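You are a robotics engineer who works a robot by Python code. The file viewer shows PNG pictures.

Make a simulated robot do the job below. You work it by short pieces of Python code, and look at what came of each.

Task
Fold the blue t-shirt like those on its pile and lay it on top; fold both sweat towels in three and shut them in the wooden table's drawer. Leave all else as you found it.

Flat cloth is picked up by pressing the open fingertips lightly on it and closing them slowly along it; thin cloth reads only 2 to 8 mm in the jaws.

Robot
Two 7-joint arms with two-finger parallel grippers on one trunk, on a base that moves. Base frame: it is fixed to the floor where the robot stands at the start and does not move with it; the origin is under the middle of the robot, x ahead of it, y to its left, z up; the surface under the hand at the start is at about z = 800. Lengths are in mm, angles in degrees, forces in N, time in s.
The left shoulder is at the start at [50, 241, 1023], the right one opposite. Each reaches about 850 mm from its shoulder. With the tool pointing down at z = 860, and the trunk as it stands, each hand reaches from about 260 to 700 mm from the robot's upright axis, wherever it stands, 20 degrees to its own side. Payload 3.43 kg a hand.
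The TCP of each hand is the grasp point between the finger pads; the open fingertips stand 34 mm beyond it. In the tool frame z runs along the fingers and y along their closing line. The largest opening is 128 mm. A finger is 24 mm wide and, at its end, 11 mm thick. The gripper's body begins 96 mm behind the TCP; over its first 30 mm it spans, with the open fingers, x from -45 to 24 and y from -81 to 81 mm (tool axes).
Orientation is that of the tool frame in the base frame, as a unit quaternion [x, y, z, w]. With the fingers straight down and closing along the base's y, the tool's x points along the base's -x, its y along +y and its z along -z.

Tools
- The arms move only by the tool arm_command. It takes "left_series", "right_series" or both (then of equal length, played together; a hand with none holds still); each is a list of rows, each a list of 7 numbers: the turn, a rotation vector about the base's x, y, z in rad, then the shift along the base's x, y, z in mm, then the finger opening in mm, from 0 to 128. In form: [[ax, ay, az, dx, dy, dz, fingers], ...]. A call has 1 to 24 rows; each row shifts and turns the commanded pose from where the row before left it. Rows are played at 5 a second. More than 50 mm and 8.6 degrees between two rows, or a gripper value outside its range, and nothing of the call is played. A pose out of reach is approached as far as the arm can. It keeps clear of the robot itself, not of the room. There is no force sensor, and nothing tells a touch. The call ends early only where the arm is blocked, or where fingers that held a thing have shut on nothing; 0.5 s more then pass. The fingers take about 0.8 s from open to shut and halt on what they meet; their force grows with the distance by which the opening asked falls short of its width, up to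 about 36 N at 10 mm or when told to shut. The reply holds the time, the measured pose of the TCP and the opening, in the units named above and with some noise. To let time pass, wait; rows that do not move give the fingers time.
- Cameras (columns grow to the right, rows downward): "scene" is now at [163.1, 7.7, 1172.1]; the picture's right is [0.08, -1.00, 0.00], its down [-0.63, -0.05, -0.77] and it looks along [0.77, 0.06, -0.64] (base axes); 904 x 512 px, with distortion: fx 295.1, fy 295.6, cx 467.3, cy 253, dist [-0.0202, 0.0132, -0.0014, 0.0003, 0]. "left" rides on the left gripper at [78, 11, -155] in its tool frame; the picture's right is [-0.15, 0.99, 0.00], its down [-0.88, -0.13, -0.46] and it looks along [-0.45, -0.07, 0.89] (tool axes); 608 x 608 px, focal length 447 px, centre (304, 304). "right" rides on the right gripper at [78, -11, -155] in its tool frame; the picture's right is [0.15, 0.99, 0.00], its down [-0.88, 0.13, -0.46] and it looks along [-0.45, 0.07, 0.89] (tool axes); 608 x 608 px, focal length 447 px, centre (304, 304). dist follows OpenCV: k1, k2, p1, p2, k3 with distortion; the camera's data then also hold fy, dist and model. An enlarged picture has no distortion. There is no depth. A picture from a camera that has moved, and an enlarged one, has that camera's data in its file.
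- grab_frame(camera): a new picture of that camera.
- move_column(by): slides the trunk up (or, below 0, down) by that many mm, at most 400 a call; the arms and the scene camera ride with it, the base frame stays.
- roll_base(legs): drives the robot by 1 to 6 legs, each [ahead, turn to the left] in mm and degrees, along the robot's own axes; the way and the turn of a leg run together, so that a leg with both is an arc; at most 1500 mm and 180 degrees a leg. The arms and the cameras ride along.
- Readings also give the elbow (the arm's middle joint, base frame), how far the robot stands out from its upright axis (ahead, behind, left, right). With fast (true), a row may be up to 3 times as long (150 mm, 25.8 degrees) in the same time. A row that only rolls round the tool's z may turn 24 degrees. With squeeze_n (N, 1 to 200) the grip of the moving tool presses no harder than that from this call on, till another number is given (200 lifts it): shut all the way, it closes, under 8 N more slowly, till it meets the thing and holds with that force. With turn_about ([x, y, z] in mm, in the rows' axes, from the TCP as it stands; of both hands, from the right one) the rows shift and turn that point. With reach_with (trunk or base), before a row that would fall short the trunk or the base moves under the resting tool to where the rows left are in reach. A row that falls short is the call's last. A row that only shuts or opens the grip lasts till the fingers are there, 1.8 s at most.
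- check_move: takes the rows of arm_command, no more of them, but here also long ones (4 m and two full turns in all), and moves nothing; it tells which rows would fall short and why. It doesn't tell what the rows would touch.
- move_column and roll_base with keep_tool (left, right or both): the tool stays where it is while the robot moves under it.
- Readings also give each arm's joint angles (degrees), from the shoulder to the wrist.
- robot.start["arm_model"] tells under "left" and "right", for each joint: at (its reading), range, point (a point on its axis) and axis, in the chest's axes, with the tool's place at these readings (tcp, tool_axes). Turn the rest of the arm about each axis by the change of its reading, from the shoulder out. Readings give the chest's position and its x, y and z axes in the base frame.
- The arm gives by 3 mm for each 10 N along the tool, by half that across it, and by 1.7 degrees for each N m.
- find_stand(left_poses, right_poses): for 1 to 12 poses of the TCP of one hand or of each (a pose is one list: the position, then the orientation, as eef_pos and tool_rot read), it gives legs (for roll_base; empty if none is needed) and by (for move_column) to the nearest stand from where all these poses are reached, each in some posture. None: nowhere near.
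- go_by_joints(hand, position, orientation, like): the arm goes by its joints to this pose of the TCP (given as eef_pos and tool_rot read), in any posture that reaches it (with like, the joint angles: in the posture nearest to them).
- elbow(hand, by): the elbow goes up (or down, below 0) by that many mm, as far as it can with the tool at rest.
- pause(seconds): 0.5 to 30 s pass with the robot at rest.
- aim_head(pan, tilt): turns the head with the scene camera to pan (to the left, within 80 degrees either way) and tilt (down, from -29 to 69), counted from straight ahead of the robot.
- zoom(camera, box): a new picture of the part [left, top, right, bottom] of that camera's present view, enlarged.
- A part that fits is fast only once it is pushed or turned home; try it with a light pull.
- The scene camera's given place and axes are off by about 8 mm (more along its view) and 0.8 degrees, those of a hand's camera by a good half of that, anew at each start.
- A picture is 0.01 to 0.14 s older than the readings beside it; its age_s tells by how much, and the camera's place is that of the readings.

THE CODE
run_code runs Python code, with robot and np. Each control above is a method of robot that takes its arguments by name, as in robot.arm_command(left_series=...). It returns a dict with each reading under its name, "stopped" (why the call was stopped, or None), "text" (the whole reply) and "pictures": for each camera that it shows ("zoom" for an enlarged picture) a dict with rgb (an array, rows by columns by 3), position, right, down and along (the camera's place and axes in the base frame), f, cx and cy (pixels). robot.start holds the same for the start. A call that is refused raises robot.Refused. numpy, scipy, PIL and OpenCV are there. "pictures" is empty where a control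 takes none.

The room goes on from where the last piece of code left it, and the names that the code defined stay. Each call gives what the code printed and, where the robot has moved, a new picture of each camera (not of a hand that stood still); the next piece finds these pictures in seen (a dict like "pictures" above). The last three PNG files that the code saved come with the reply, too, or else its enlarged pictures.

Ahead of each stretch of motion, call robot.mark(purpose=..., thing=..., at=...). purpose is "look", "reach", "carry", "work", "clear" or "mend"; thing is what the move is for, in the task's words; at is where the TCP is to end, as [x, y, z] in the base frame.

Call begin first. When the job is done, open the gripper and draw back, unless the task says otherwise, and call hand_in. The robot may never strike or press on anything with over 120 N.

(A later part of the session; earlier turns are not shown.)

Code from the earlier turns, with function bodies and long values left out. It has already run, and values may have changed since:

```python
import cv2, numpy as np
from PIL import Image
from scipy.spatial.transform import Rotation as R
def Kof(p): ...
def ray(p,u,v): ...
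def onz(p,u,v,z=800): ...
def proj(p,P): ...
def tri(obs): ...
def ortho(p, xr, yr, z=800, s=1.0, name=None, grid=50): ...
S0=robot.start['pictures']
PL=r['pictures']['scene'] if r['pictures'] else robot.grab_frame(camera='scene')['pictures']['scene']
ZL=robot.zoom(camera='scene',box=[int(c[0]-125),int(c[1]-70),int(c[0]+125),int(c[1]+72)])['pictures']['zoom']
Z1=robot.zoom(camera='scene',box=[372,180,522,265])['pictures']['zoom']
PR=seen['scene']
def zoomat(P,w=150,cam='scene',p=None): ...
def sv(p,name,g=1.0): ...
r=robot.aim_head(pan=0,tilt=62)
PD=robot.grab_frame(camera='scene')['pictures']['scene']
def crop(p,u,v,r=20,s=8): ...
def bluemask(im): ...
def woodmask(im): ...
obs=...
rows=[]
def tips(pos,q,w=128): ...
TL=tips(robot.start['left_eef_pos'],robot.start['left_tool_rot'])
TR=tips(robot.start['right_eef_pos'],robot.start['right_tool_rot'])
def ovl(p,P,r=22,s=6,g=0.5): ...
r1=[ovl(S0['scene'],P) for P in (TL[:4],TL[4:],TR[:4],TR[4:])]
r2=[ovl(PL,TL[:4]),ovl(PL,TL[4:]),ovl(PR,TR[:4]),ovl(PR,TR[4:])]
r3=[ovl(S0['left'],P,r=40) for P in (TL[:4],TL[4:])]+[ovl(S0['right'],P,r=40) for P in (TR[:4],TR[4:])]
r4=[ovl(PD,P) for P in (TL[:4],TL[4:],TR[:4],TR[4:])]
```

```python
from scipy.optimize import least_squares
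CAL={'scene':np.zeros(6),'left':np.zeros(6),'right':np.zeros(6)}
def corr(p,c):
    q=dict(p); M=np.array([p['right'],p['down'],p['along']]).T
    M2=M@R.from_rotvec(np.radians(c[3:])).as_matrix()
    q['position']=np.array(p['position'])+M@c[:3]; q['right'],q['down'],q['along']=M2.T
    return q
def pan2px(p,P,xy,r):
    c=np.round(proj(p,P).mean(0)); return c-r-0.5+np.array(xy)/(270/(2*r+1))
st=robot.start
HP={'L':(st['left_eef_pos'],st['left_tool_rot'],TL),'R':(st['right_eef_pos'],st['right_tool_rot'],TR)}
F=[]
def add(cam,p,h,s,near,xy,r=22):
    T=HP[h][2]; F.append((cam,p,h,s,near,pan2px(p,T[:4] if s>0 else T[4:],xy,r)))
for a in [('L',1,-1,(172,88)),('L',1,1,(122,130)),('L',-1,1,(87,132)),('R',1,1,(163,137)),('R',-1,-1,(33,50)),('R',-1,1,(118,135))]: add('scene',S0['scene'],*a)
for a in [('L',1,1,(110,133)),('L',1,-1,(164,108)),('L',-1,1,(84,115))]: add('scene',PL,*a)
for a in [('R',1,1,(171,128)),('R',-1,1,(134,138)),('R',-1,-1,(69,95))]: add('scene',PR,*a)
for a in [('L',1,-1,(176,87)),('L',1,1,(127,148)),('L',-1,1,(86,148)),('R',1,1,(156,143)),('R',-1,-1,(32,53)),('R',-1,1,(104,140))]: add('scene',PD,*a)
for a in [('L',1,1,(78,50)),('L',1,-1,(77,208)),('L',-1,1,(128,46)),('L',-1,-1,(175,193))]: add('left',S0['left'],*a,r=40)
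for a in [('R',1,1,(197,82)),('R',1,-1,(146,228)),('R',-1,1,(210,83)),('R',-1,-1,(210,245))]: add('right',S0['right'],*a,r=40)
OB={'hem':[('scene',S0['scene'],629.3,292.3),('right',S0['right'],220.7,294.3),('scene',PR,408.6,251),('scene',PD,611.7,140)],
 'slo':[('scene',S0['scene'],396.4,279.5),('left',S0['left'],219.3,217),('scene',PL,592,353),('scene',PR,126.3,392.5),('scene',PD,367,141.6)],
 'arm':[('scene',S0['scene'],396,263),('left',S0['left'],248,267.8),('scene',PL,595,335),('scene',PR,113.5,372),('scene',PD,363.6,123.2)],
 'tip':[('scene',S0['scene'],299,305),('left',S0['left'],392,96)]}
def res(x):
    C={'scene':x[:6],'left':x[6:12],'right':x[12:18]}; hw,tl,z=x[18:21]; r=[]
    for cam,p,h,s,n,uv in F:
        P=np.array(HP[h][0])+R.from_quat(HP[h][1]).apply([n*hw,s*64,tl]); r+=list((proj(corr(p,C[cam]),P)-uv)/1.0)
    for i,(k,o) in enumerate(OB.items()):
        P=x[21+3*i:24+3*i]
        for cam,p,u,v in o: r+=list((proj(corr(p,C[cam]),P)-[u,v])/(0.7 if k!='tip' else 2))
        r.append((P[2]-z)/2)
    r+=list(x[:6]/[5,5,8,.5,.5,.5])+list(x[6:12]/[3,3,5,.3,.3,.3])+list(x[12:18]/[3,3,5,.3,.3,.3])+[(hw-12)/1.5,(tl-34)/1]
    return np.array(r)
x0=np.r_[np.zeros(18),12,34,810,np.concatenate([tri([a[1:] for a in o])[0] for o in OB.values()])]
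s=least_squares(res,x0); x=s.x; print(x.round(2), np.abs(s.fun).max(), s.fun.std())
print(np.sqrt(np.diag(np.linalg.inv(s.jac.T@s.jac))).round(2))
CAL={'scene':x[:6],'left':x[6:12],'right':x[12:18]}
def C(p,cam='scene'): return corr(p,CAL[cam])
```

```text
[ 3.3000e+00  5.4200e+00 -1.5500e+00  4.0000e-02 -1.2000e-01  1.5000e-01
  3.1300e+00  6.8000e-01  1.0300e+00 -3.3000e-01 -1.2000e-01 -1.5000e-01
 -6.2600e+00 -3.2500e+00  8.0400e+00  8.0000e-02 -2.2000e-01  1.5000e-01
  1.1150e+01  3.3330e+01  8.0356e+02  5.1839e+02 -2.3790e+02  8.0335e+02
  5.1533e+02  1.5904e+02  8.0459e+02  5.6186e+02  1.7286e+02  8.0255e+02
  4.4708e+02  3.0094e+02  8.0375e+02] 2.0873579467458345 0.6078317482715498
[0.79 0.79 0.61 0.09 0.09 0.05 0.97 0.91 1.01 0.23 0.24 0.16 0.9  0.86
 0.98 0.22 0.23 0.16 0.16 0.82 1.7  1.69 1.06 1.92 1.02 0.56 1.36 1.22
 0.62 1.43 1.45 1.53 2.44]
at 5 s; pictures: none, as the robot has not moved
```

```python
np.set_printoptions(suppress=True,precision=1,linewidth=160)
pts=[]
for nm,p in (('left',S0['left']),('right',S0['right'])):
    m=woodmask(p['rgb']); q=C(p,nm)
    for u in range(20,600,20):
        vs=np.nonzero(m[:,u])[0]
        if len(vs) and vs[0]<270 and not(nm=='left' and 340<u<430): pts.append(onz(q,u,vs[0],800))
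pts=np.array(pts); c=np.polyfit(pts[:,1],pts[:,0],1); print(c,np.degrees(np.arctan(c[0])),np.std(pts[:,0]-np.polyval(c,pts[:,1])))
TH=-np.arctan(c[0]); EU=np.array([np.cos(TH),np.sin(TH),0]); EV=np.array([-np.sin(TH),np.cos(TH),0]); U0=c[1]*np.cos(TH)
def W(u,v,z=800): return (np.asarray(u)[...,None]+U0)*EU+np.asarray(v)[...,None]*EV+np.asarray(z)[...,None]*np.array([0,0,1.])
def T(P): P=np.asarray(P,float); return np.stack([P@EU-U0,P@EV,P[...,2]],-1)
def ot(p,ur,vr,z=803,s=1.0,name=None,grid=50,g=0.8):
    us=np.arange(ur[1],ur[0],-1/s); vs=np.arange(vr[1],vr[0],-1/s)
    U,V=np.meshgrid(us,vs,indexing='ij')
    uv=proj(p,W(U,V,np.full_like(U,z))).astype(np.float32)
    im=cv2.remap(np.ascontiguousarray(p['rgb']),uv[...,0],uv[...,1],cv2.INTER_CUBIC)
    im=(255*(im/255.)**g).astype(np.uint8)
    if grid:
        ov=im.copy()
        for x in range(int(np.ceil(ur[0]/grid))*grid,int(ur[1])+1,grid):
            r=int(round((ur[1]-x)*s)); cv2.line(ov,(0,r),(im.shape[1],r),(255,255,255) if x%100==0 else (170,170,170),1)
        for y in range(int(np.ceil(vr[0]/grid))*grid,int(vr[1])+1,grid):
            c=int(round((vr[1]-y)*s)); cv2.line(ov,(c,0),(c,im.shape[0]),(255,255,255) if y%100==0 else (170,170,170),1)
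        im=cv2.addWeighted(ov,0.3,im,0.7,0)
        for x in range(int(np.ceil(ur[0]/100))*100,int(ur[1])+1,100):
            cv2.putText(im,str(x),(2,int((ur[1]-x)*s)-2),0,0.4,(255,255,0),1)
        for y in range(int(np.ceil(vr[0]/100))*100,int(vr[1])+1,100):
            cv2.putText(im,str(y),(int((vr[1]-y)*s)+2,12),0,0.4,(255,255,0),1)
    if name: Image.fromarray(im).save(name)
    return im
print(np.degrees(TH),U0)
ot(C(S0['scene']),(-50,800),(-300,600),803,1.2,'a.png')
ot(C(Z1),(-50,500),(500,1100),855,1.5,'b.png')
for nm,(u,v),z in (('table corner',(130,270),800),('far corner',(685,130),800),('pile bottom near right',(425,418),800),('pile bottom far right',(698,320),805)):
    print(nm,T(onz(C(ZL),u,v,z)))
for z in (845,850,855,860,865):
    print(z,[T(onz(C(ZL),u,v,z))[:2].tolist() for u,v in ((425,356),(700,262),(470,169),(226,229))])
```

```text
[  0.1 420.1] 6.347254058566839 1.6346429931648587
-6.347254058566839 417.53408613912757
table corner [  -6.4 1033.5  800. ]
far corner [ 733.5 1039.7  800. ]
pile bottom near right [ 57.5 635.  800. ]
pile bottom far right [317.4 618.7 805. ]
845 [[64.1420412635157, 640.6377027460038], [336.7028562063945, 639.0205666433715], [335.347368542312, 965.0508622914963], [62.81335333938557, 960.859140765202]]
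850 [[58.982895289179, 632.3767728614665], [327.52575002857054, 630.7834758000599], [326.19024431050525, 952.0075899238158], [57.67379424221275, 947.8776607365278]]
855 [[53.82374931484259, 624.1158429769291], [318.3486438507464, 622.5463849567485], [317.0331200786982, 938.9643175561354], [52.53423514504027, 934.8961807078535]]
860 [[48.664603340505835, 615.8549130923918], [309.1715376729222, 614.3092941134372], [307.87599584689156, 925.921045188455], [47.39467604786773, 921.9147006791792]]
865 [[43.50545736616931, 607.5939832078544], [299.9944314950982, 606.0722032701258], [298.7188716150847, 912.8777728207746], [42.25511695069514, 908.9332206505051]]
at 5 s; pictures: a.png, b.png
```

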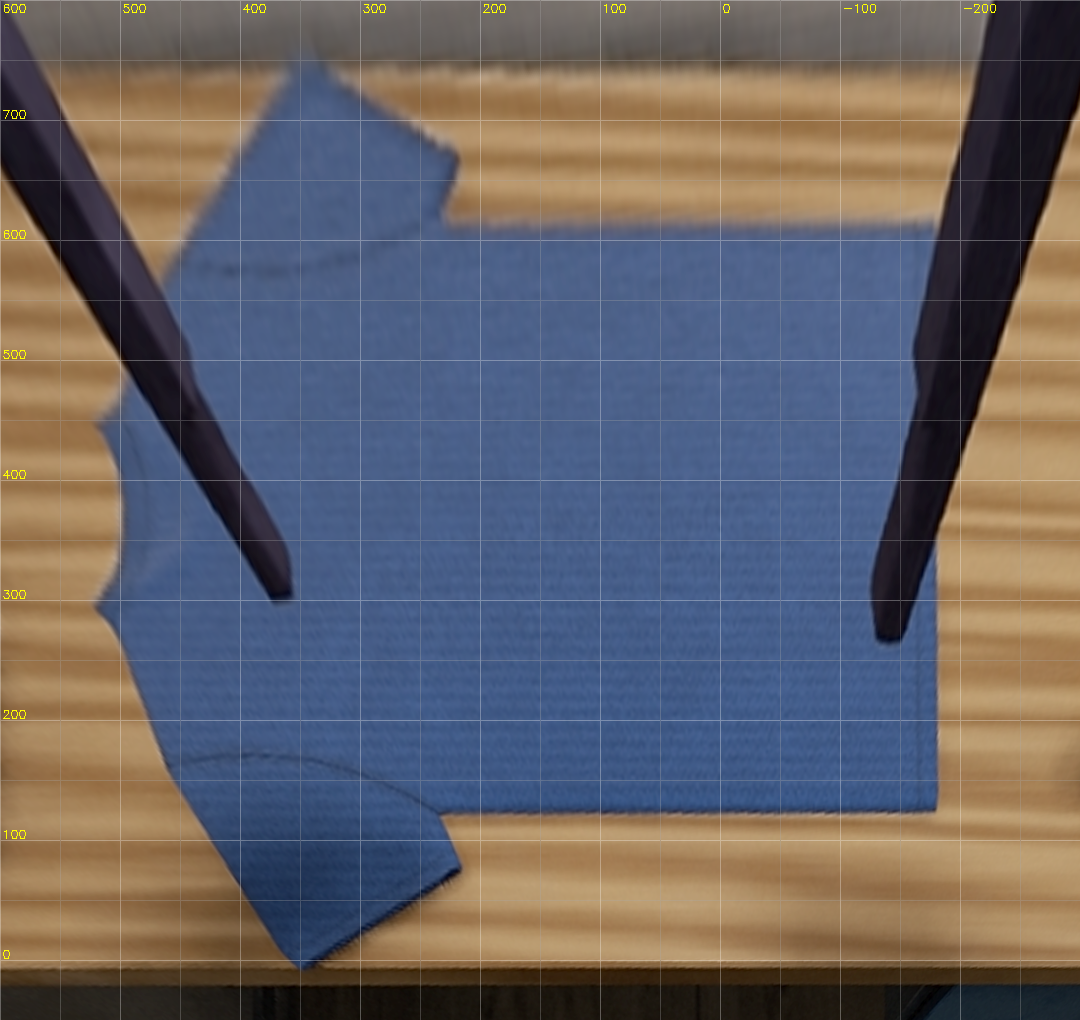

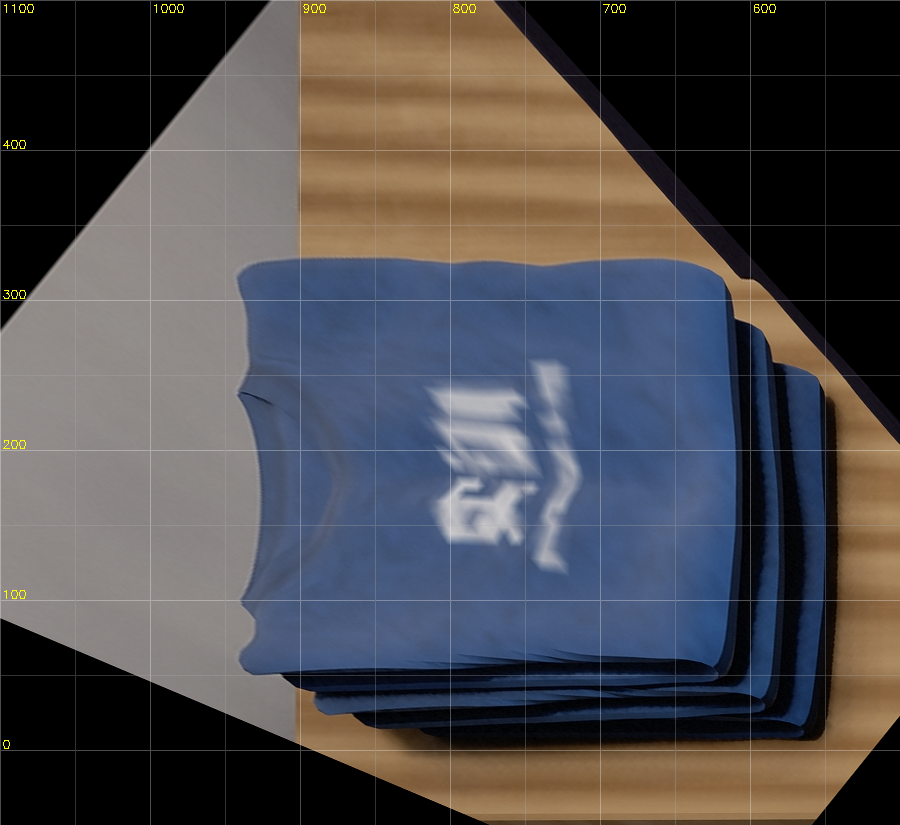

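```python
from scipy.spatial.transform import Slerp
from scipy.interpolate import PchipInterpolator
R0=R.from_quat([0,1,0,0]); RT=R.from_rotvec([0,0,TH])
def ori(yaw=0,tu=0,tv=0):
    # yaw about vertical (table frame), then lean: fingers point toward +u by tu, +v by tv
    return RT*R.from_rotvec(np.radians([tv,-tu,0]))*R.from_rotvec([0,0,np.radians(yaw)])*R0
def tip(u,v,z,Rm,g):
    # pose with the fingertips' middle at (u,v,z) of the table frame
    return (W(u,v,z)-Rm.apply([0,0,34.]),Rm,g)
LAST=dict(robot.start); CMD={}
def sync(h=None):
    for k in ([h] if h else ['left','right']):
        g=CMD[k][2] if k in CMD else LAST[k+'_gripper_width']
        CMD[k]=(np.array(LAST[k+'_eef_pos'],float),R.from_quat(LAST[k+'_tool_rot']),g)
sync()
def show(r=None):
    r=r or LAST
    for k in ('left','right'):
        p=np.array(r[k+'_eef_pos']);Rm=R.from_quat(r[k+'_tool_rot'])
        print(k,'tip',T(p+Rm.apply([0,0,34.])),'err',T(p)-T(CMD[k][0]),'rot err %.1f'%np.degrees((Rm*CMD[k][1].inv()).magnitude()),'w',r[k+'_gripper_width'],'j',np.round(r[k+'_joint angles']).astype(int).tolist(),'elb',T(r[k+'_elbow']).round())
    print('t',r['t'],'base',T(r['chest position']),'hdg %.1f'%(np.degrees(np.arctan2(r['chest axes'][0][1],r['chest axes'][0][0])-TH)),'stands',r['stands out'],'stopped',r['stopped'])
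def sample(start,wps,ns):
    # smooth path through the waypoints; ns rows for each stretch
    P=[start]+list(wps); t=np.r_[0,np.cumsum(ns)]; tt=np.arange(1,t[-1]+1)
    pos=np.array([p[0] for p in P])
    X=PchipInterpolator(t,pos)(tt) if len(P)>2 else pos[0]+(pos[1]-pos[0])*(tt/t[-1])[:,None]
    Rs=Slerp(t,R.concatenate([p[1] for p in P]))(tt); G=np.interp(tt,t,[p[2] for p in P])
    return [(X[i],Rs[i],G[i]) for i in range(len(tt))]
def torows(start,poses):
    rows=[];a=start
    for b in poses:
        rows.append([*map(float,(b[1]*a[1].inv()).as_rotvec()),*map(float,b[0]-a[0]),float(np.clip(b[2],0,128))]);a=b
    return rows
def plan(left=None,right=None,ns=None,step=40,deg=7.5,start=None):
    start=start or CMD
    H={k:w for k,w in (('left',left),('right',right)) if w}
    m=len(next(iter(H.values())))
    auto=[]
    for i in range(m):
        n=1
        for k,w in H.items():
            a=start[k] if i==0 else w[i-1]; b=w[i]
            n=max(n,int(np.ceil(np.linalg.norm(b[0]-a[0])/step)),int(np.ceil(np.degrees((b[1]*a[1].inv()).magnitude())/deg)))
        auto.append(max(n,ns[i]) if ns and ns[i] else n)
    while True:
        PS={k:sample(start[k],w,auto) for k,w in H.items()}
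        bad=None
        for k in PS:
            rw=np.array(torows(start[k],PS[k])); d=np.linalg.norm(rw[:,3:6],axis=1)
            if d.max()>49.5: bad=int(np.searchsorted(np.cumsum(auto),d.argmax(),side='right'))
        if bad is None: return PS
        auto[bad]+=1
def play(PS,**kw):
    global LAST
    n=len(next(iter(PS.values()))); nc=int(np.ceil(n/24)); L=int(np.ceil(n/nc))
    for i in range(0,n,L):
        a={k+'_series':torows(CMD[k],PS[k][i:i+L]) for k in PS}
        r=robot.arm_command(**a,**kw); LAST=r
        for k in PS: CMD[k]=PS[k][i:i+L][-1]
        e=max(np.linalg.norm(np.array(r[k+'_eef_pos'])-CMD[k][0]) for k in PS)
        if r['stopped'] or e>12:
            print('!!',r['text']); show(); sync(); return False
    return True
def go(left=None,right=None,ns=None,step=40,deg=7.5,**kw):
    ok=play(plan(left,right,ns,step,deg),**kw)
    if ok: show()
    return ok
def chk(left=None,right=None):
    a={k+'_series':torows(CMD[k],w) for k,w in (('left',left),('right',right)) if w}
    r=robot.check_move(**a); print(r['text'] if 'text' in r else r); return r
def mark(purpose,thing,pose): robot.mark(purpose=purpose,thing=thing,at=[float(round(a)) for a in (pose[0] if isinstance(pose,tuple) else pose)])
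V=ori()
Lw=[tip(28,331,860,V,50),tip(28,331,802,V,50),tip(-172,331,860,V,0),tip(12,331,1000,V,0)]
Rw=[tip(140,-148,860,V,50),tip(140,-148,802,V,50),tip(-78,-148,830,V,0),tip(12,-148,890,V,0)]
r=chk(Lw,Rw); print(r.keys())
```

```text
every row is in reach
dict_keys(['stopped', 'text', 'every row is in reach', 'pictures'])
at 5 s; pictures: scene
```

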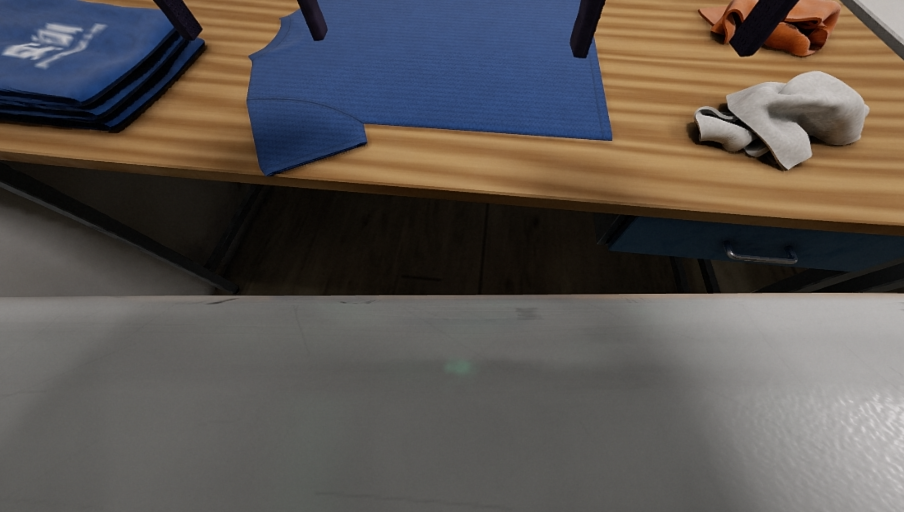

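```python
gL=tip(28,331,818,V,50); gR=tip(140,-146,818,V,50)
mark('reach','blue t-shirt',gL)
robot.aim_head(pan=4,tilt=42)
go([tip(29,329,860,V,50),gL],[tip(136,-146,865,V,50),gR],ns=[5,3])
```

```text
left tip [ 28.3 331.2 818. ] err [0.2 0.1 0. ] rot err 0.2 w 49.8 j [120, 49, -119, 97, -72, 82, -145] elb [-226.  487. 1123.]
right tip [ 139.9 -146.1  817.6] err [-0.1 -0.1 -0.4] rot err 0.2 w 50.5 j [116, 31, -120, 80, -65, 79, -133] elb [ -75. -349. 1135.]
t 8.4 base [-417.6   -0.  1023.8] hdg 6.3 stands [590.0, 280.0, 540.0, 460.0] stopped None
at 8 s; pictures: scene, right, left
```

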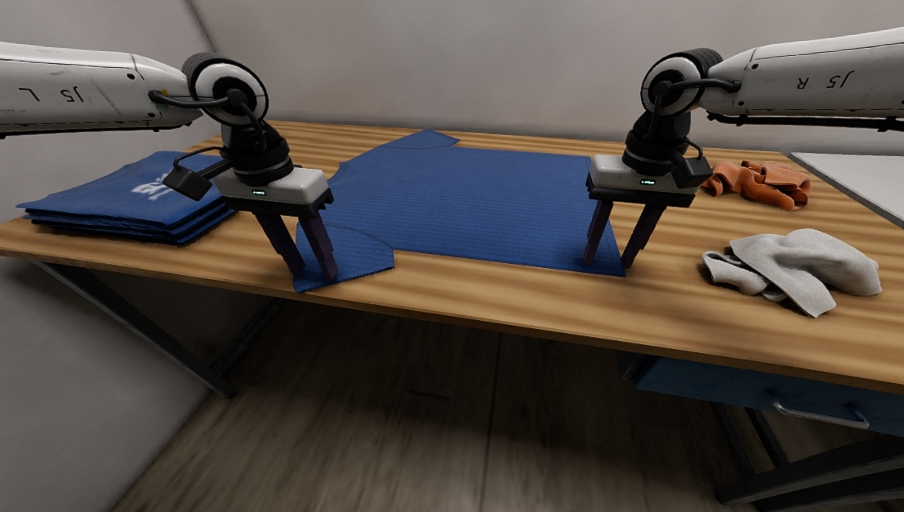

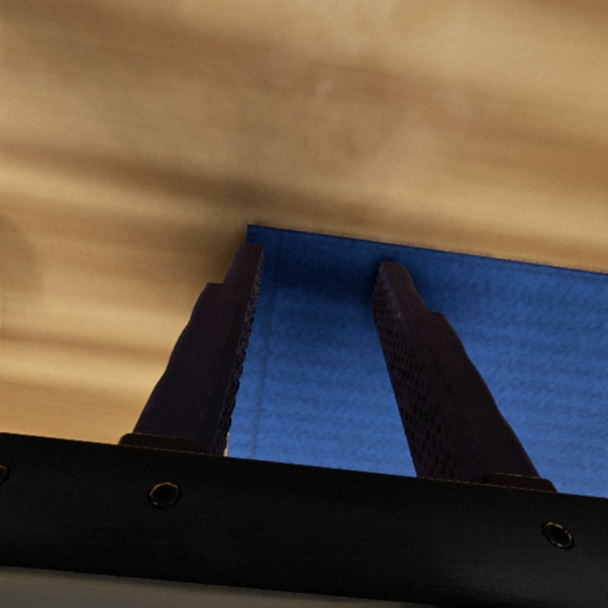

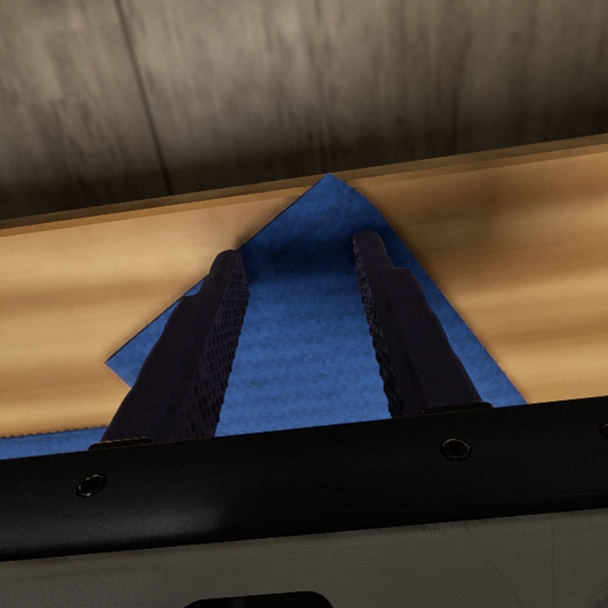

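```python
A=dict(seen)
for nm,o in (('hem',[(C(S0['right'],'right'),220.7,294.3),(C(A['right'],'right'),247,225)]),('slo',[(C(S0['left'],'left'),219.3,217),(C(A['left'],'left'),104.5,361.5)]),('tip',[(C(S0['left'],'left'),392,96),(C(A['left'],'left'),329,173)])):
    X,rr=tri(o); print(nm,T(X),rr)
sv(np.hstack([ot(C(A['left'],'left'),(-40,160),(200,420),804,2.5),ot(C(A['right'],'right'),(60,260),(-240,-40),804,2.5)]),'a.png')
z=zoomat(W(30,330,810),150); sv(z,'b.png',0.7)
```

```text
hem [ 127.3 -180.5  797. ] [0.8 0.8]
slo [ 77.6 214.3 800. ] [0.3 0.3]
tip [ -6.  349.7 796.8] [0.2 0.2]
at 8 s; pictures: a.png, b.png
```

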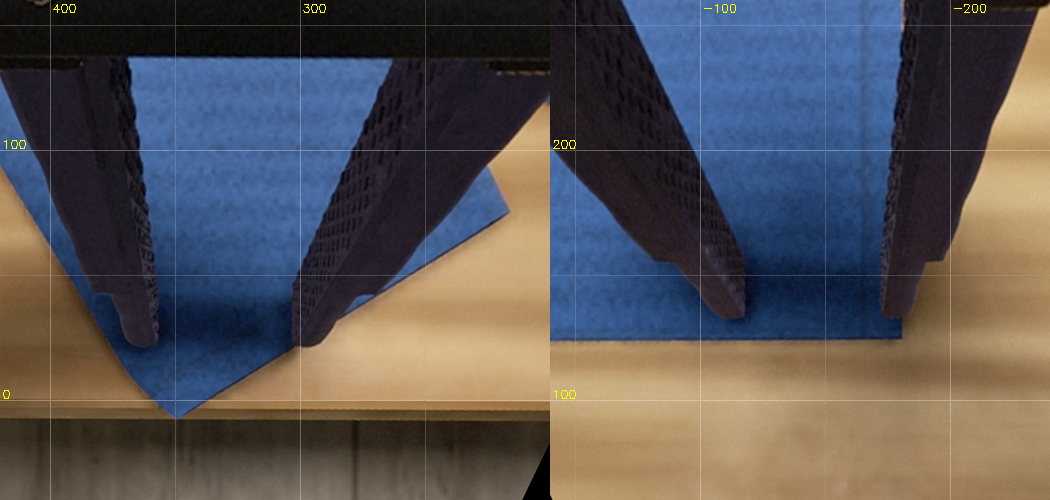

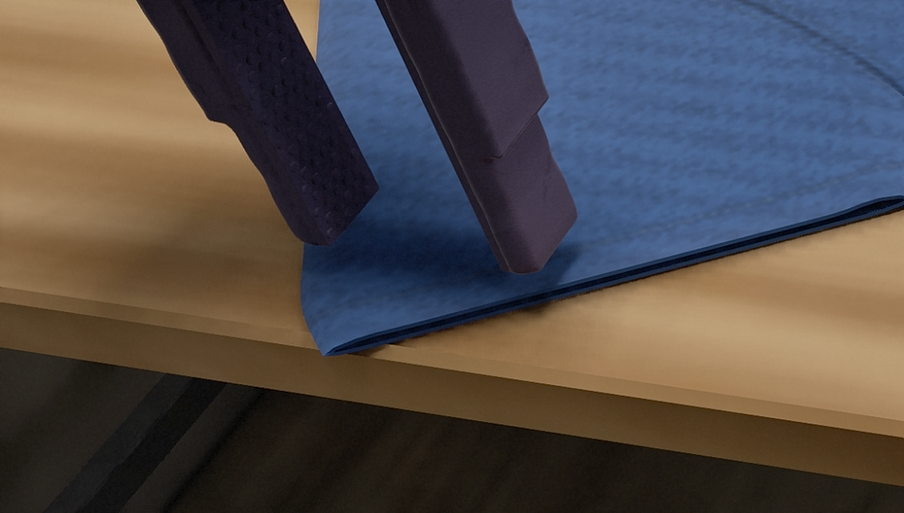

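```python
def zerr(k): return LAST[k+'_eef_pos'][2]-CMD[k][0][2]
def dz(k,d): p=CMD[k]; return (p[0]+[0,0,d],p[1],p[2])
gL=tip(28,334,800,V,50); gR=tip(142,-146,800,V,50)
mark('reach','blue t-shirt',gL)
go([gL],[gR],ns=[2])
for i in range(4):
    d={k:(-2 if zerr(k)<0.9 else 0) for k in CMD}
    if not any(d.values()): break
    go([dz('left',d['left'])],[dz('right',d['right'])])
```

```text
left tip [ 27.8 333.  802.3] err [-0.3 -0.9  2.3] rot err 0.3 w 49.8 j [118, 49, -120, 97, -73, 80, -145] elb [-226.  489. 1116.]
right tip [ 142.  -145.1  802.4] err [-0.2  1.1  2.4] rot err 0.4 w 49.8 j [114, 31, -120, 80, -66, 78, -133] elb [ -72. -349. 1128.]
t 9.9 base [-418.1   -0.1 1023.8] hdg 6.3 stands [590.0, 280.0, 540.0, 460.0] stopped None
at 10 s; pictures: scene, right, left
```

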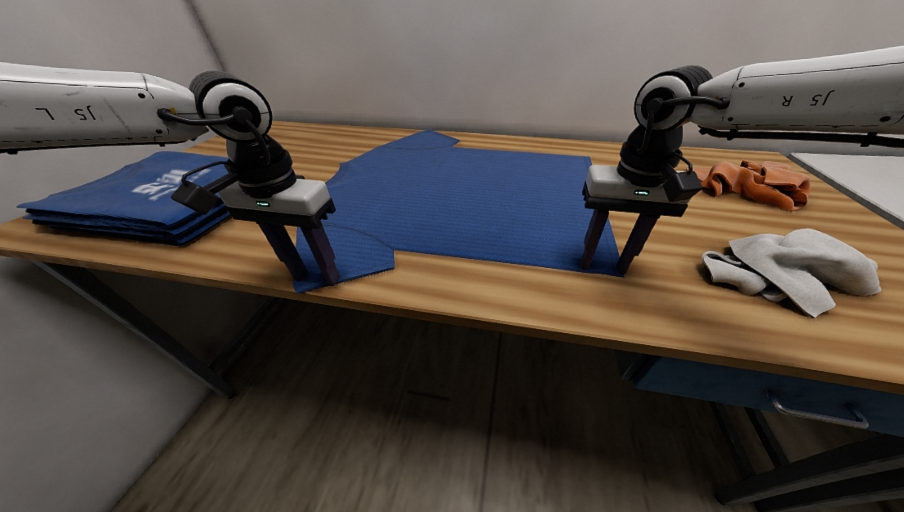

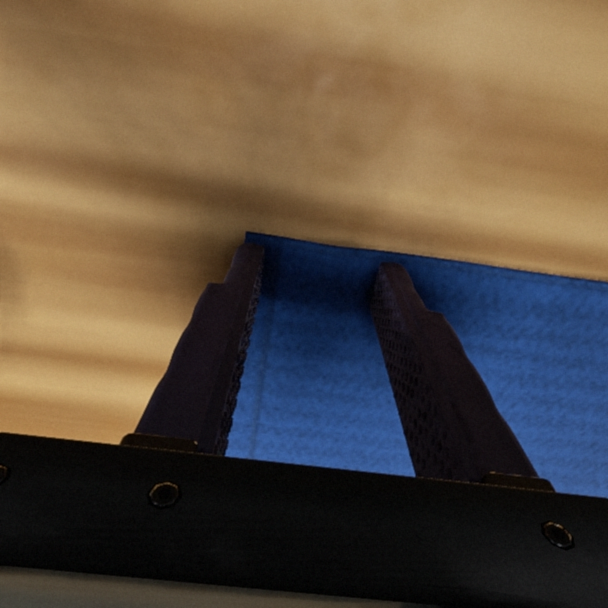

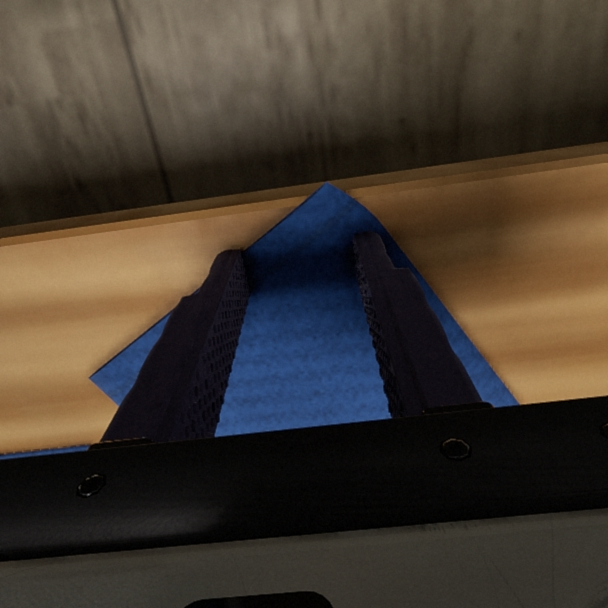

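```python
mark('work','blue t-shirt',tip(28,334,801,V,0))
go([tip(28,334,800.5,V,12),tip(28,334,801,V,0),tip(28,334,801,V,0)],[tip(142,-132,800.5,V,12),tip(142,-128,801,V,0),tip(142,-128,801,V,0)],ns=[6,1,3])
sv(zoomat(W(30,330,810),150),'a.png',0.7); sv(zoomat(W(140,-130,810),150),'b.png',0.7)
```

```text
left tip [ 28.2 333.4 802.6] err [ 0.  -0.6  1.6] rot err 0.3 w 4.3 j [118, 50, -120, 97, -73, 80, -145] elb [-226.  489. 1116.]
right tip [ 142.2 -128.1  802.6] err [-0.  -0.1  1.6] rot err 0.5 w 5.3 j [114, 29, -120, 79, -66, 78, -131] elb [ -67. -337. 1128.]
t 12.3 base [-417.9   -0.1 1023.8] hdg 6.3 stands [590.0, 280.0, 540.0, 450.0] stopped None
at 12 s; pictures: scene, right, left, a.png, b.png
```

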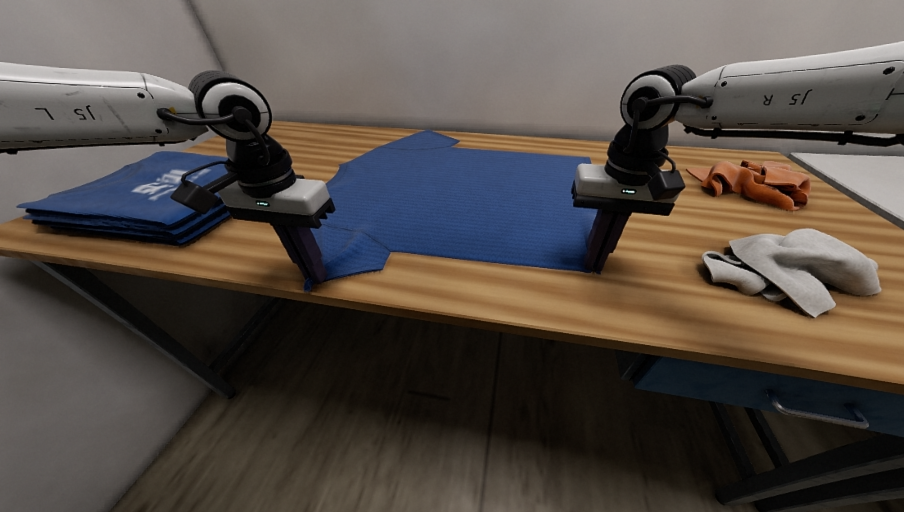

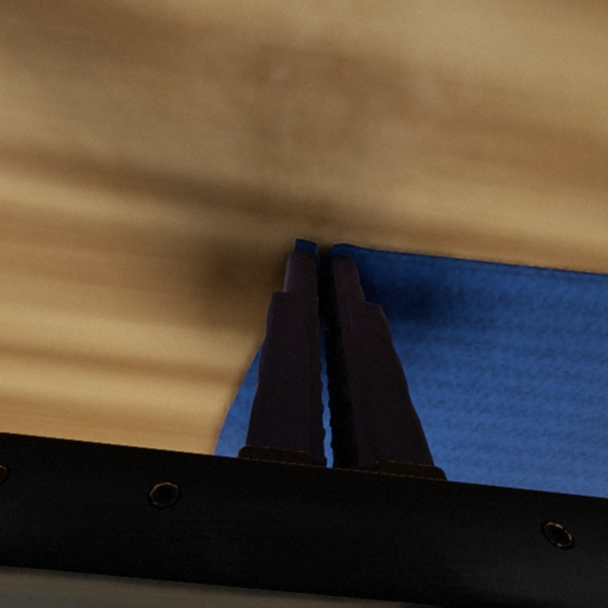

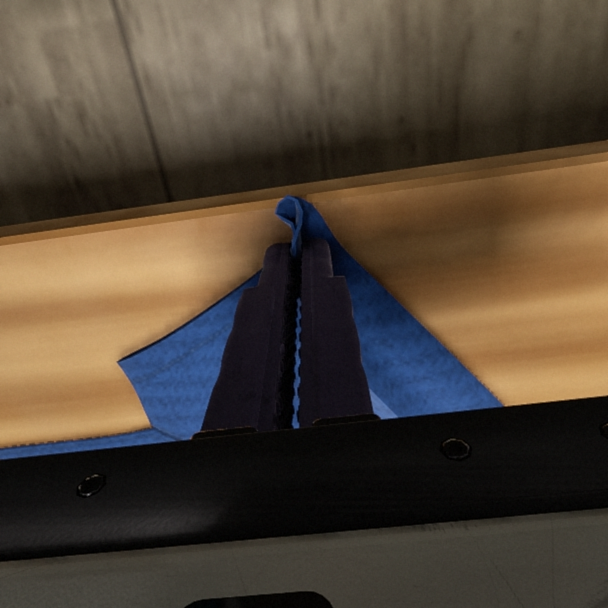

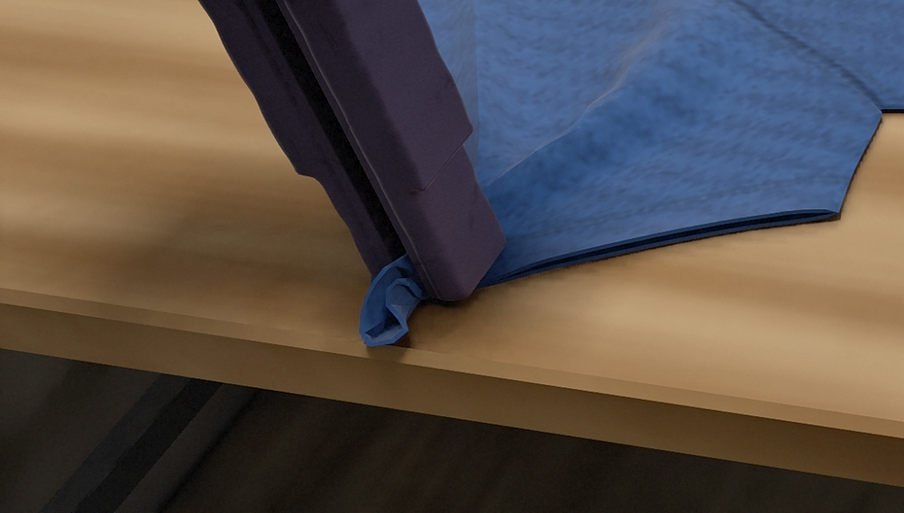

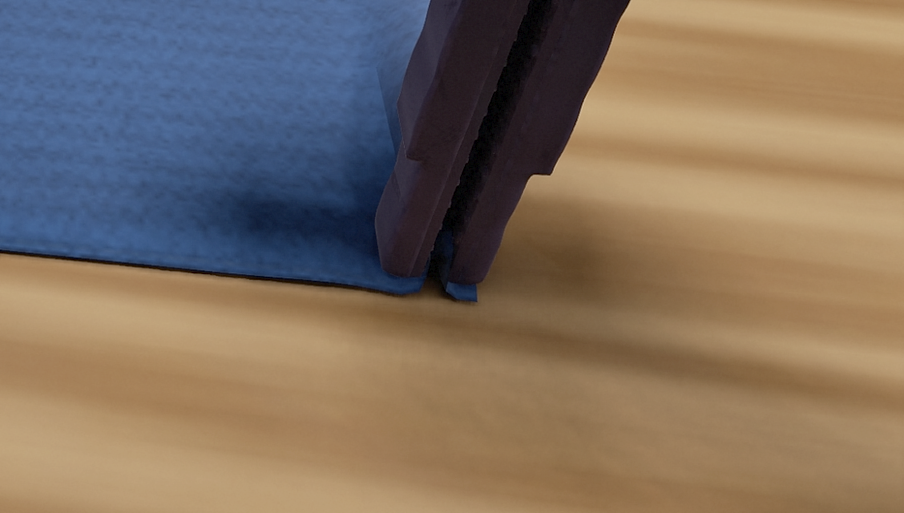

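```python
eL=tip(-182,334,848,V,0); eR=tip(-72,-130,826,V,0)
mark('work','blue t-shirt',eL)
go([tip(5,334,818,V,0),tip(-160,334,843,V,0),eL],[tip(119,-129,815,V,0),tip(-50,-130,824,V,0),eR],ns=[2,6,2])
ot(C(robot.grab_frame(camera='scene')['pictures']['scene']),(-250,650),(-300,600),803,1.1,'a.png')
```

```text
left tip [-181.8  334.1  847.7] err [ 0.2  0.2 -0.3] rot err 0.2 w 4.3 j [140, 82, -118, 140, -69, 99, -129] elb [-381.  553. 1064.]
right tip [ -72.3 -129.9  825.9] err [-0.4  0.1 -0.1] rot err 0.1 w 5.3 j [132, 44, -120, 129, -66, 74, -99] elb [-137. -414. 1173.]
t 14.9 base [-417.4    0.  1023.2] hdg 6.3 stands [380.0, 280.0, 610.0, 510.0] stopped None
at 15 s; pictures: scene, right, left, a.png
```

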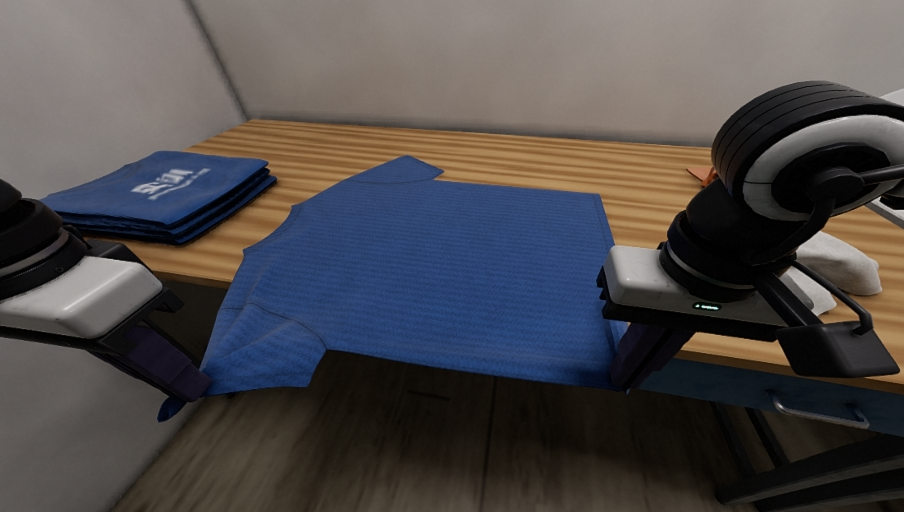

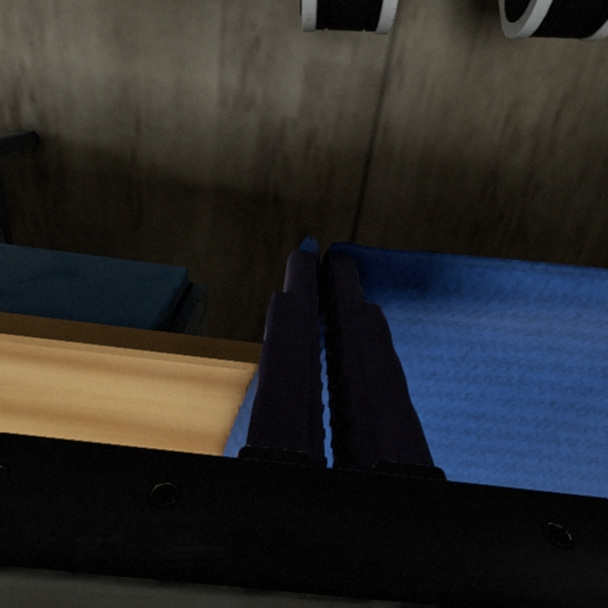

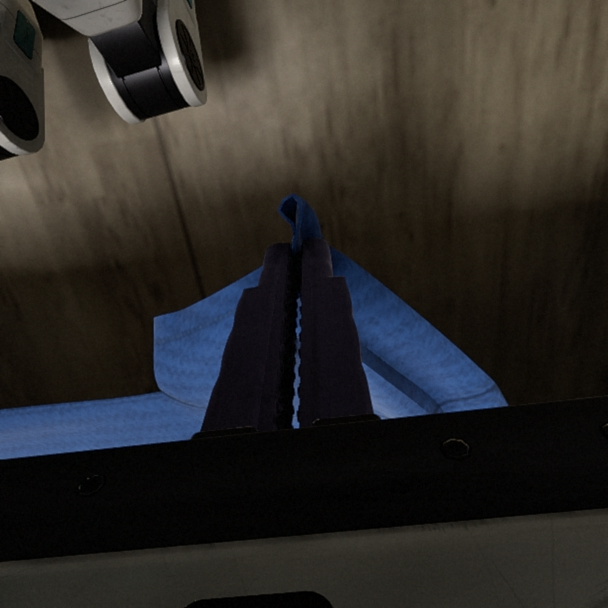

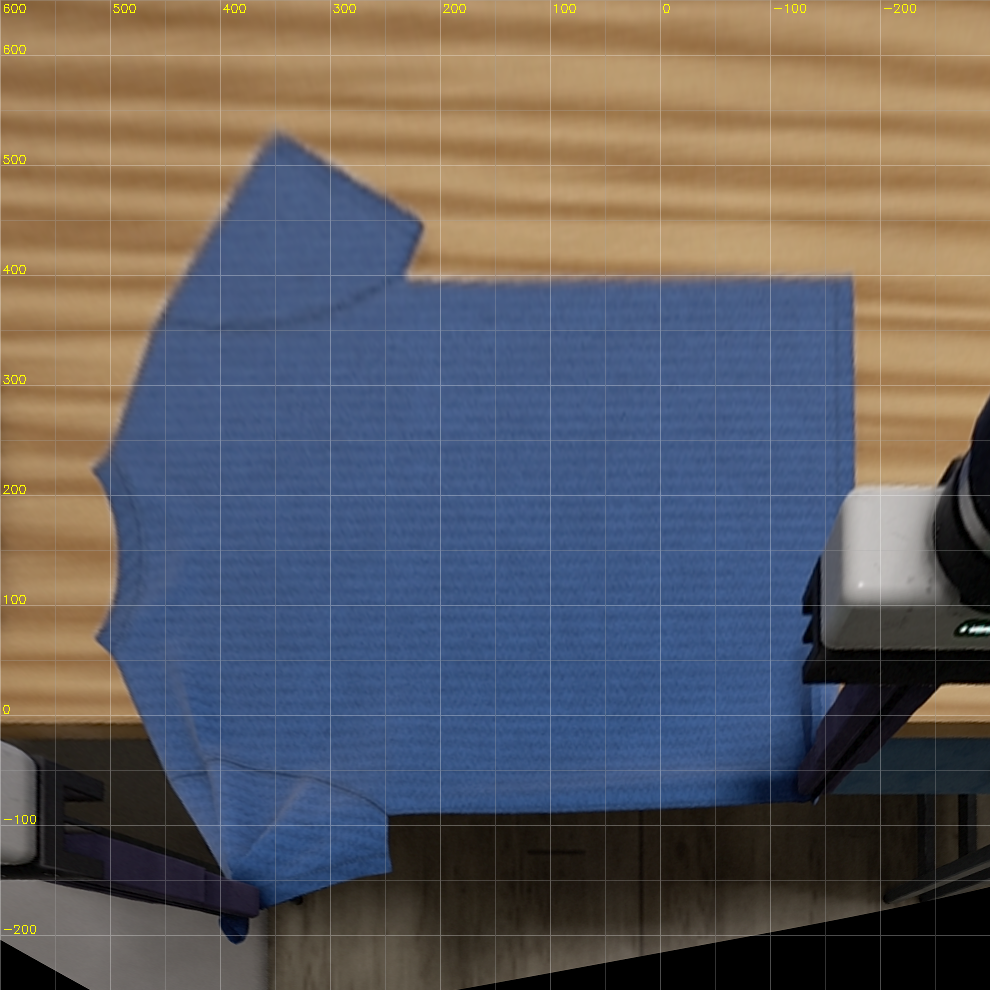

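```python
def arc(uf,r,ang,v,tu,g=0,z0=806,yaw=0):
    a=np.radians(ang); return tip(uf+r*np.cos(a),v,z0+r*np.sin(a),ori(yaw,tu),g)
Lw=[arc(13,197,150,334,-5),arc(13,192,120,334,-15),arc(13,190,90,334,-28)]
Rw=[arc(16,86,150,-130,-5),arc(16,83,120,-130,-15),arc(16,80,90,-130,-28)]
chk(Lw,Rw)
mark('work','blue t-shirt',Lw[-1])
if go(Lw,Rw,ns=[3,4,4]):
    r=robot.roll_base(legs=[[180,-6.3]],keep_tool='both'); LAST=r; show(); print(r['robot x, y, heading'])
```

```text
left hand would fall short: row 3 (row 3: joint 3, 6, 7 at its end (1 is at the shoulder); short by 18.0 mm and 2.0 degrees; the last pose is in reach with the trunk moved by 50.0 mm; with reach_with the robot looks for a place from which the rows are in reach)
!! t: 18.2
left_eef_pos: [461.7, 284.7, 1024.4]
left_tool_rot: [0.054, 0.974, 0.012, -0.22]
left_gripper_width: 4.3
left_joint angles: [135.5, 19.7, -146.6, 56.2, -32.2, 115.1, -171.3]
left_elbow: [269.0, 335.0, 1222.0]
left hand out of reach, approached as far as the arm can: row 11 (row 11: joint 3, 6, 7 at its end (1 is at the shoulder); short by 19.0 mm and 2.0 degrees)
right_eef_pos: [432.1, -178.3, 916.6]
right_tool_rot: [0.055, 0.969, 0.014, -0.241]
right_gripper_width: 5.0
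right_joint angles: [117.6, 28.3, -116.7, 76.1, -42.8, 103.4, -131.4]
right_elbow: [303.0, -372.1, 1145.0]
left joints allow a turn about the tool's z of: [0.0, -340.0]
right joints allow a turn about the tool's z of: [320.0, -50.0]
trunk travel left (down, up): [-194.0, 207.0]
robot x, y, heading: [-0.8, 4.3, -0.0]
stands out: [620.0, 280.0, 400.0, 450.0]
chest position: [-0.2, -0.0, 1022.7]
chest axes: [[1.0, 0.0001, 0.0002], [-0.0001, 1.0, 0.0], [-0.0002, 0.0, 1.0]]
head pan, tilt: [4.1, 41.9]
left tip [ -4.8 334.  993.7] err [-19.1  -0.   -1.6] rot err 2.5 w 4.3 j [136, 20, -147, 56, -32, 115, -171] elb [-187.  363. 1222.]
right tip [  15.7 -129.4  886.6] err [-0.3  0.6  0.6] rot err 0.2 w 5.0 j [118, 28, -117, 76, -43, 103, -131] elb [ -75. -336. 1145.]
t 18.2 base [-417.7   -0.  1022.7] hdg 6.4 stands [620.0, 280.0, 400.0, 450.0] stopped None
at 18 s; pictures: scene, right, left
```

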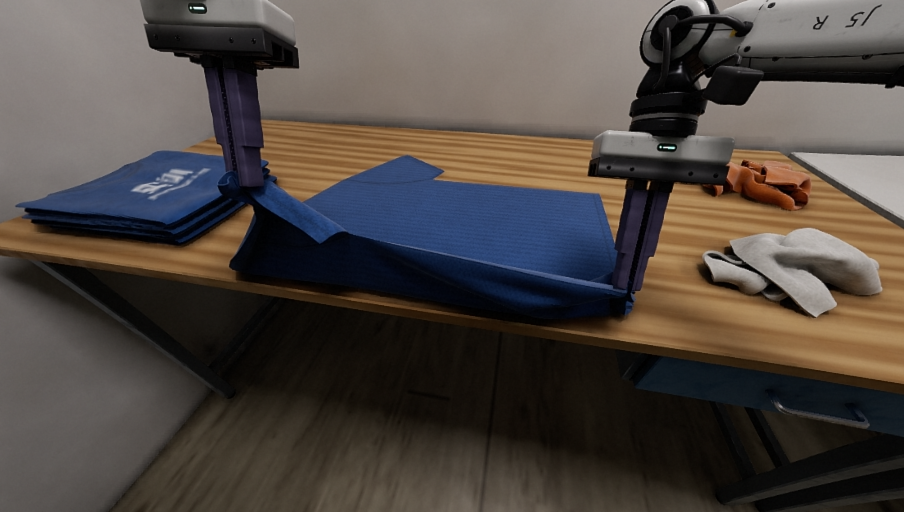

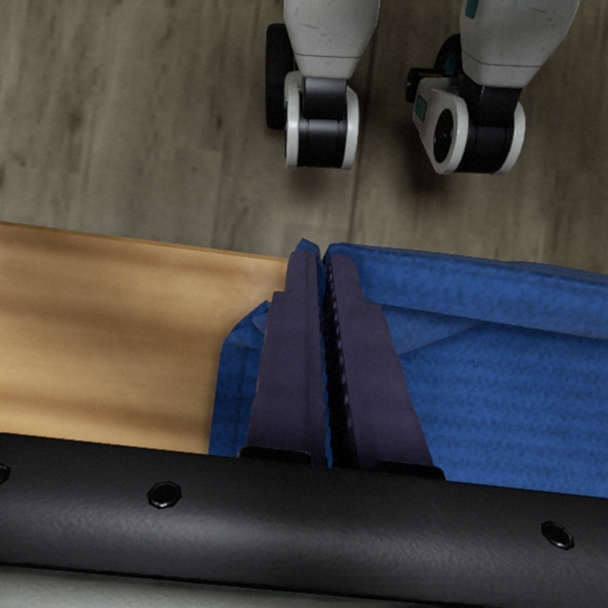

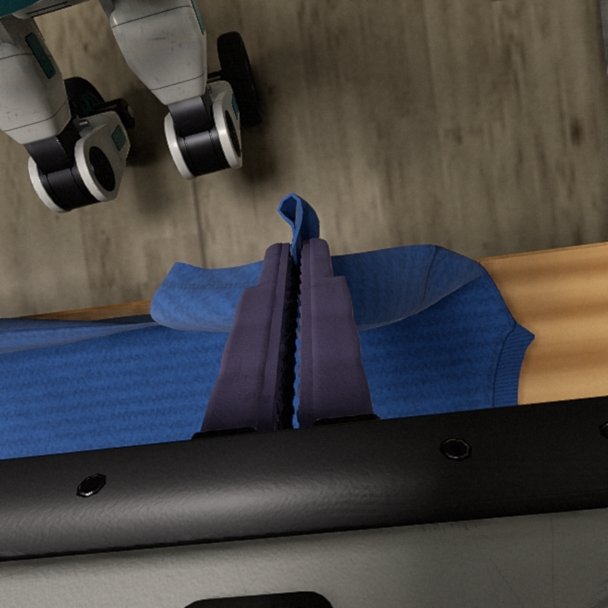

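```python
AM=robot.start['arm_model']
def fk(h,q,full=False):
    m=AM[h]; Rm=np.eye(3); t=np.zeros(3); ax=[];pt=[]
    for i in range(7):
        a=np.array(m['axis'][i]);a=a/np.linalg.norm(a);p=np.array(m['point'][i])
        ax.append(Rm@a);pt.append(Rm@p+t)
        th=np.radians(q[i]-m['at'][i]);K=np.array([[0,-a[2],a[1]],[a[2],0,-a[0]],[-a[1],a[0],0]])
        Ri=np.eye(3)+np.sin(th)*K+(1-np.cos(th))*K@K
        t=Rm@(p-Ri@p)+t;Rm=Rm@Ri
    P=Rm@np.array(m['tcp'])+t; Q=Rm@np.array(m['tool_axes']).T
    return (P,Q,np.array(ax),np.array(pt)) if full else (P,Q)
for h in ('left','right'):
    P,Q,ax,pt=fk(h,np.zeros(7),True); print(h,P,Q.round(2).tolist(),ax.round(2).tolist(),pt.round().tolist())
    P,Q=fk(h,LAST[h+'_joint angles']); print(P+LAST['chest position'],LAST[h+'_eef_pos'],np.degrees((R.from_matrix(Q)*R.from_quat(LAST[h+'_tool_rot']).inv()).magnitude()))
```

```text
left [  50.   241.2 -846. ] [[-1.0, 0.0, -0.0], [0.0, 1.0, 0.0], [0.0, 0.0, -1.0]] [[0.0, -1.0, 0.0], [1.0, 0.0, -0.0], [0.0, -0.0, 1.0], [0.0, -1.0, -0.0], [0.0, -0.0, 1.0], [0.0, -1.0, -0.0], [0.0, -0.0, 1.0]] [[50.0, 177.0, 0.0], [50.0, 241.0, 0.0], [50.0, 241.0, -93.0], [70.0, 241.0, -310.0], [50.0, 241.0, -406.0], [50.0, 241.0, -610.0], [50.0, 241.0, -665.0]]
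[ 461.7  284.8 1024.3] [461.7, 284.7, 1024.4] 0.15145269160574756
right [  50.  -241.4 -846. ] [[-1.0, 0.0, -0.0], [0.0, 1.0, -0.0], [0.0, -0.0, -1.0]] [[0.0, -1.0, 0.0], [-1.0, 0.0, -0.0], [-0.0, -0.0, -1.0], [-0.0, -1.0, 0.0], [-0.0, -0.0, -1.0], [0.0, -1.0, 0.0], [-0.0, -0.0, -1.0]] [[50.0, -177.0, 0.0], [50.0, -241.0, 0.0], [50.0, -241.0, -93.0], [70.0, -241.0, -310.0], [50.0, -241.0, -406.0], [50.0, -241.0, -610.0], [50.0, -241.0, -665.0]]
[ 431.8 -178.4  916.2] [432.1, -178.3, 916.6] 0.14635760394133196
at 18 s; pictures: none, as the robot has not moved
```

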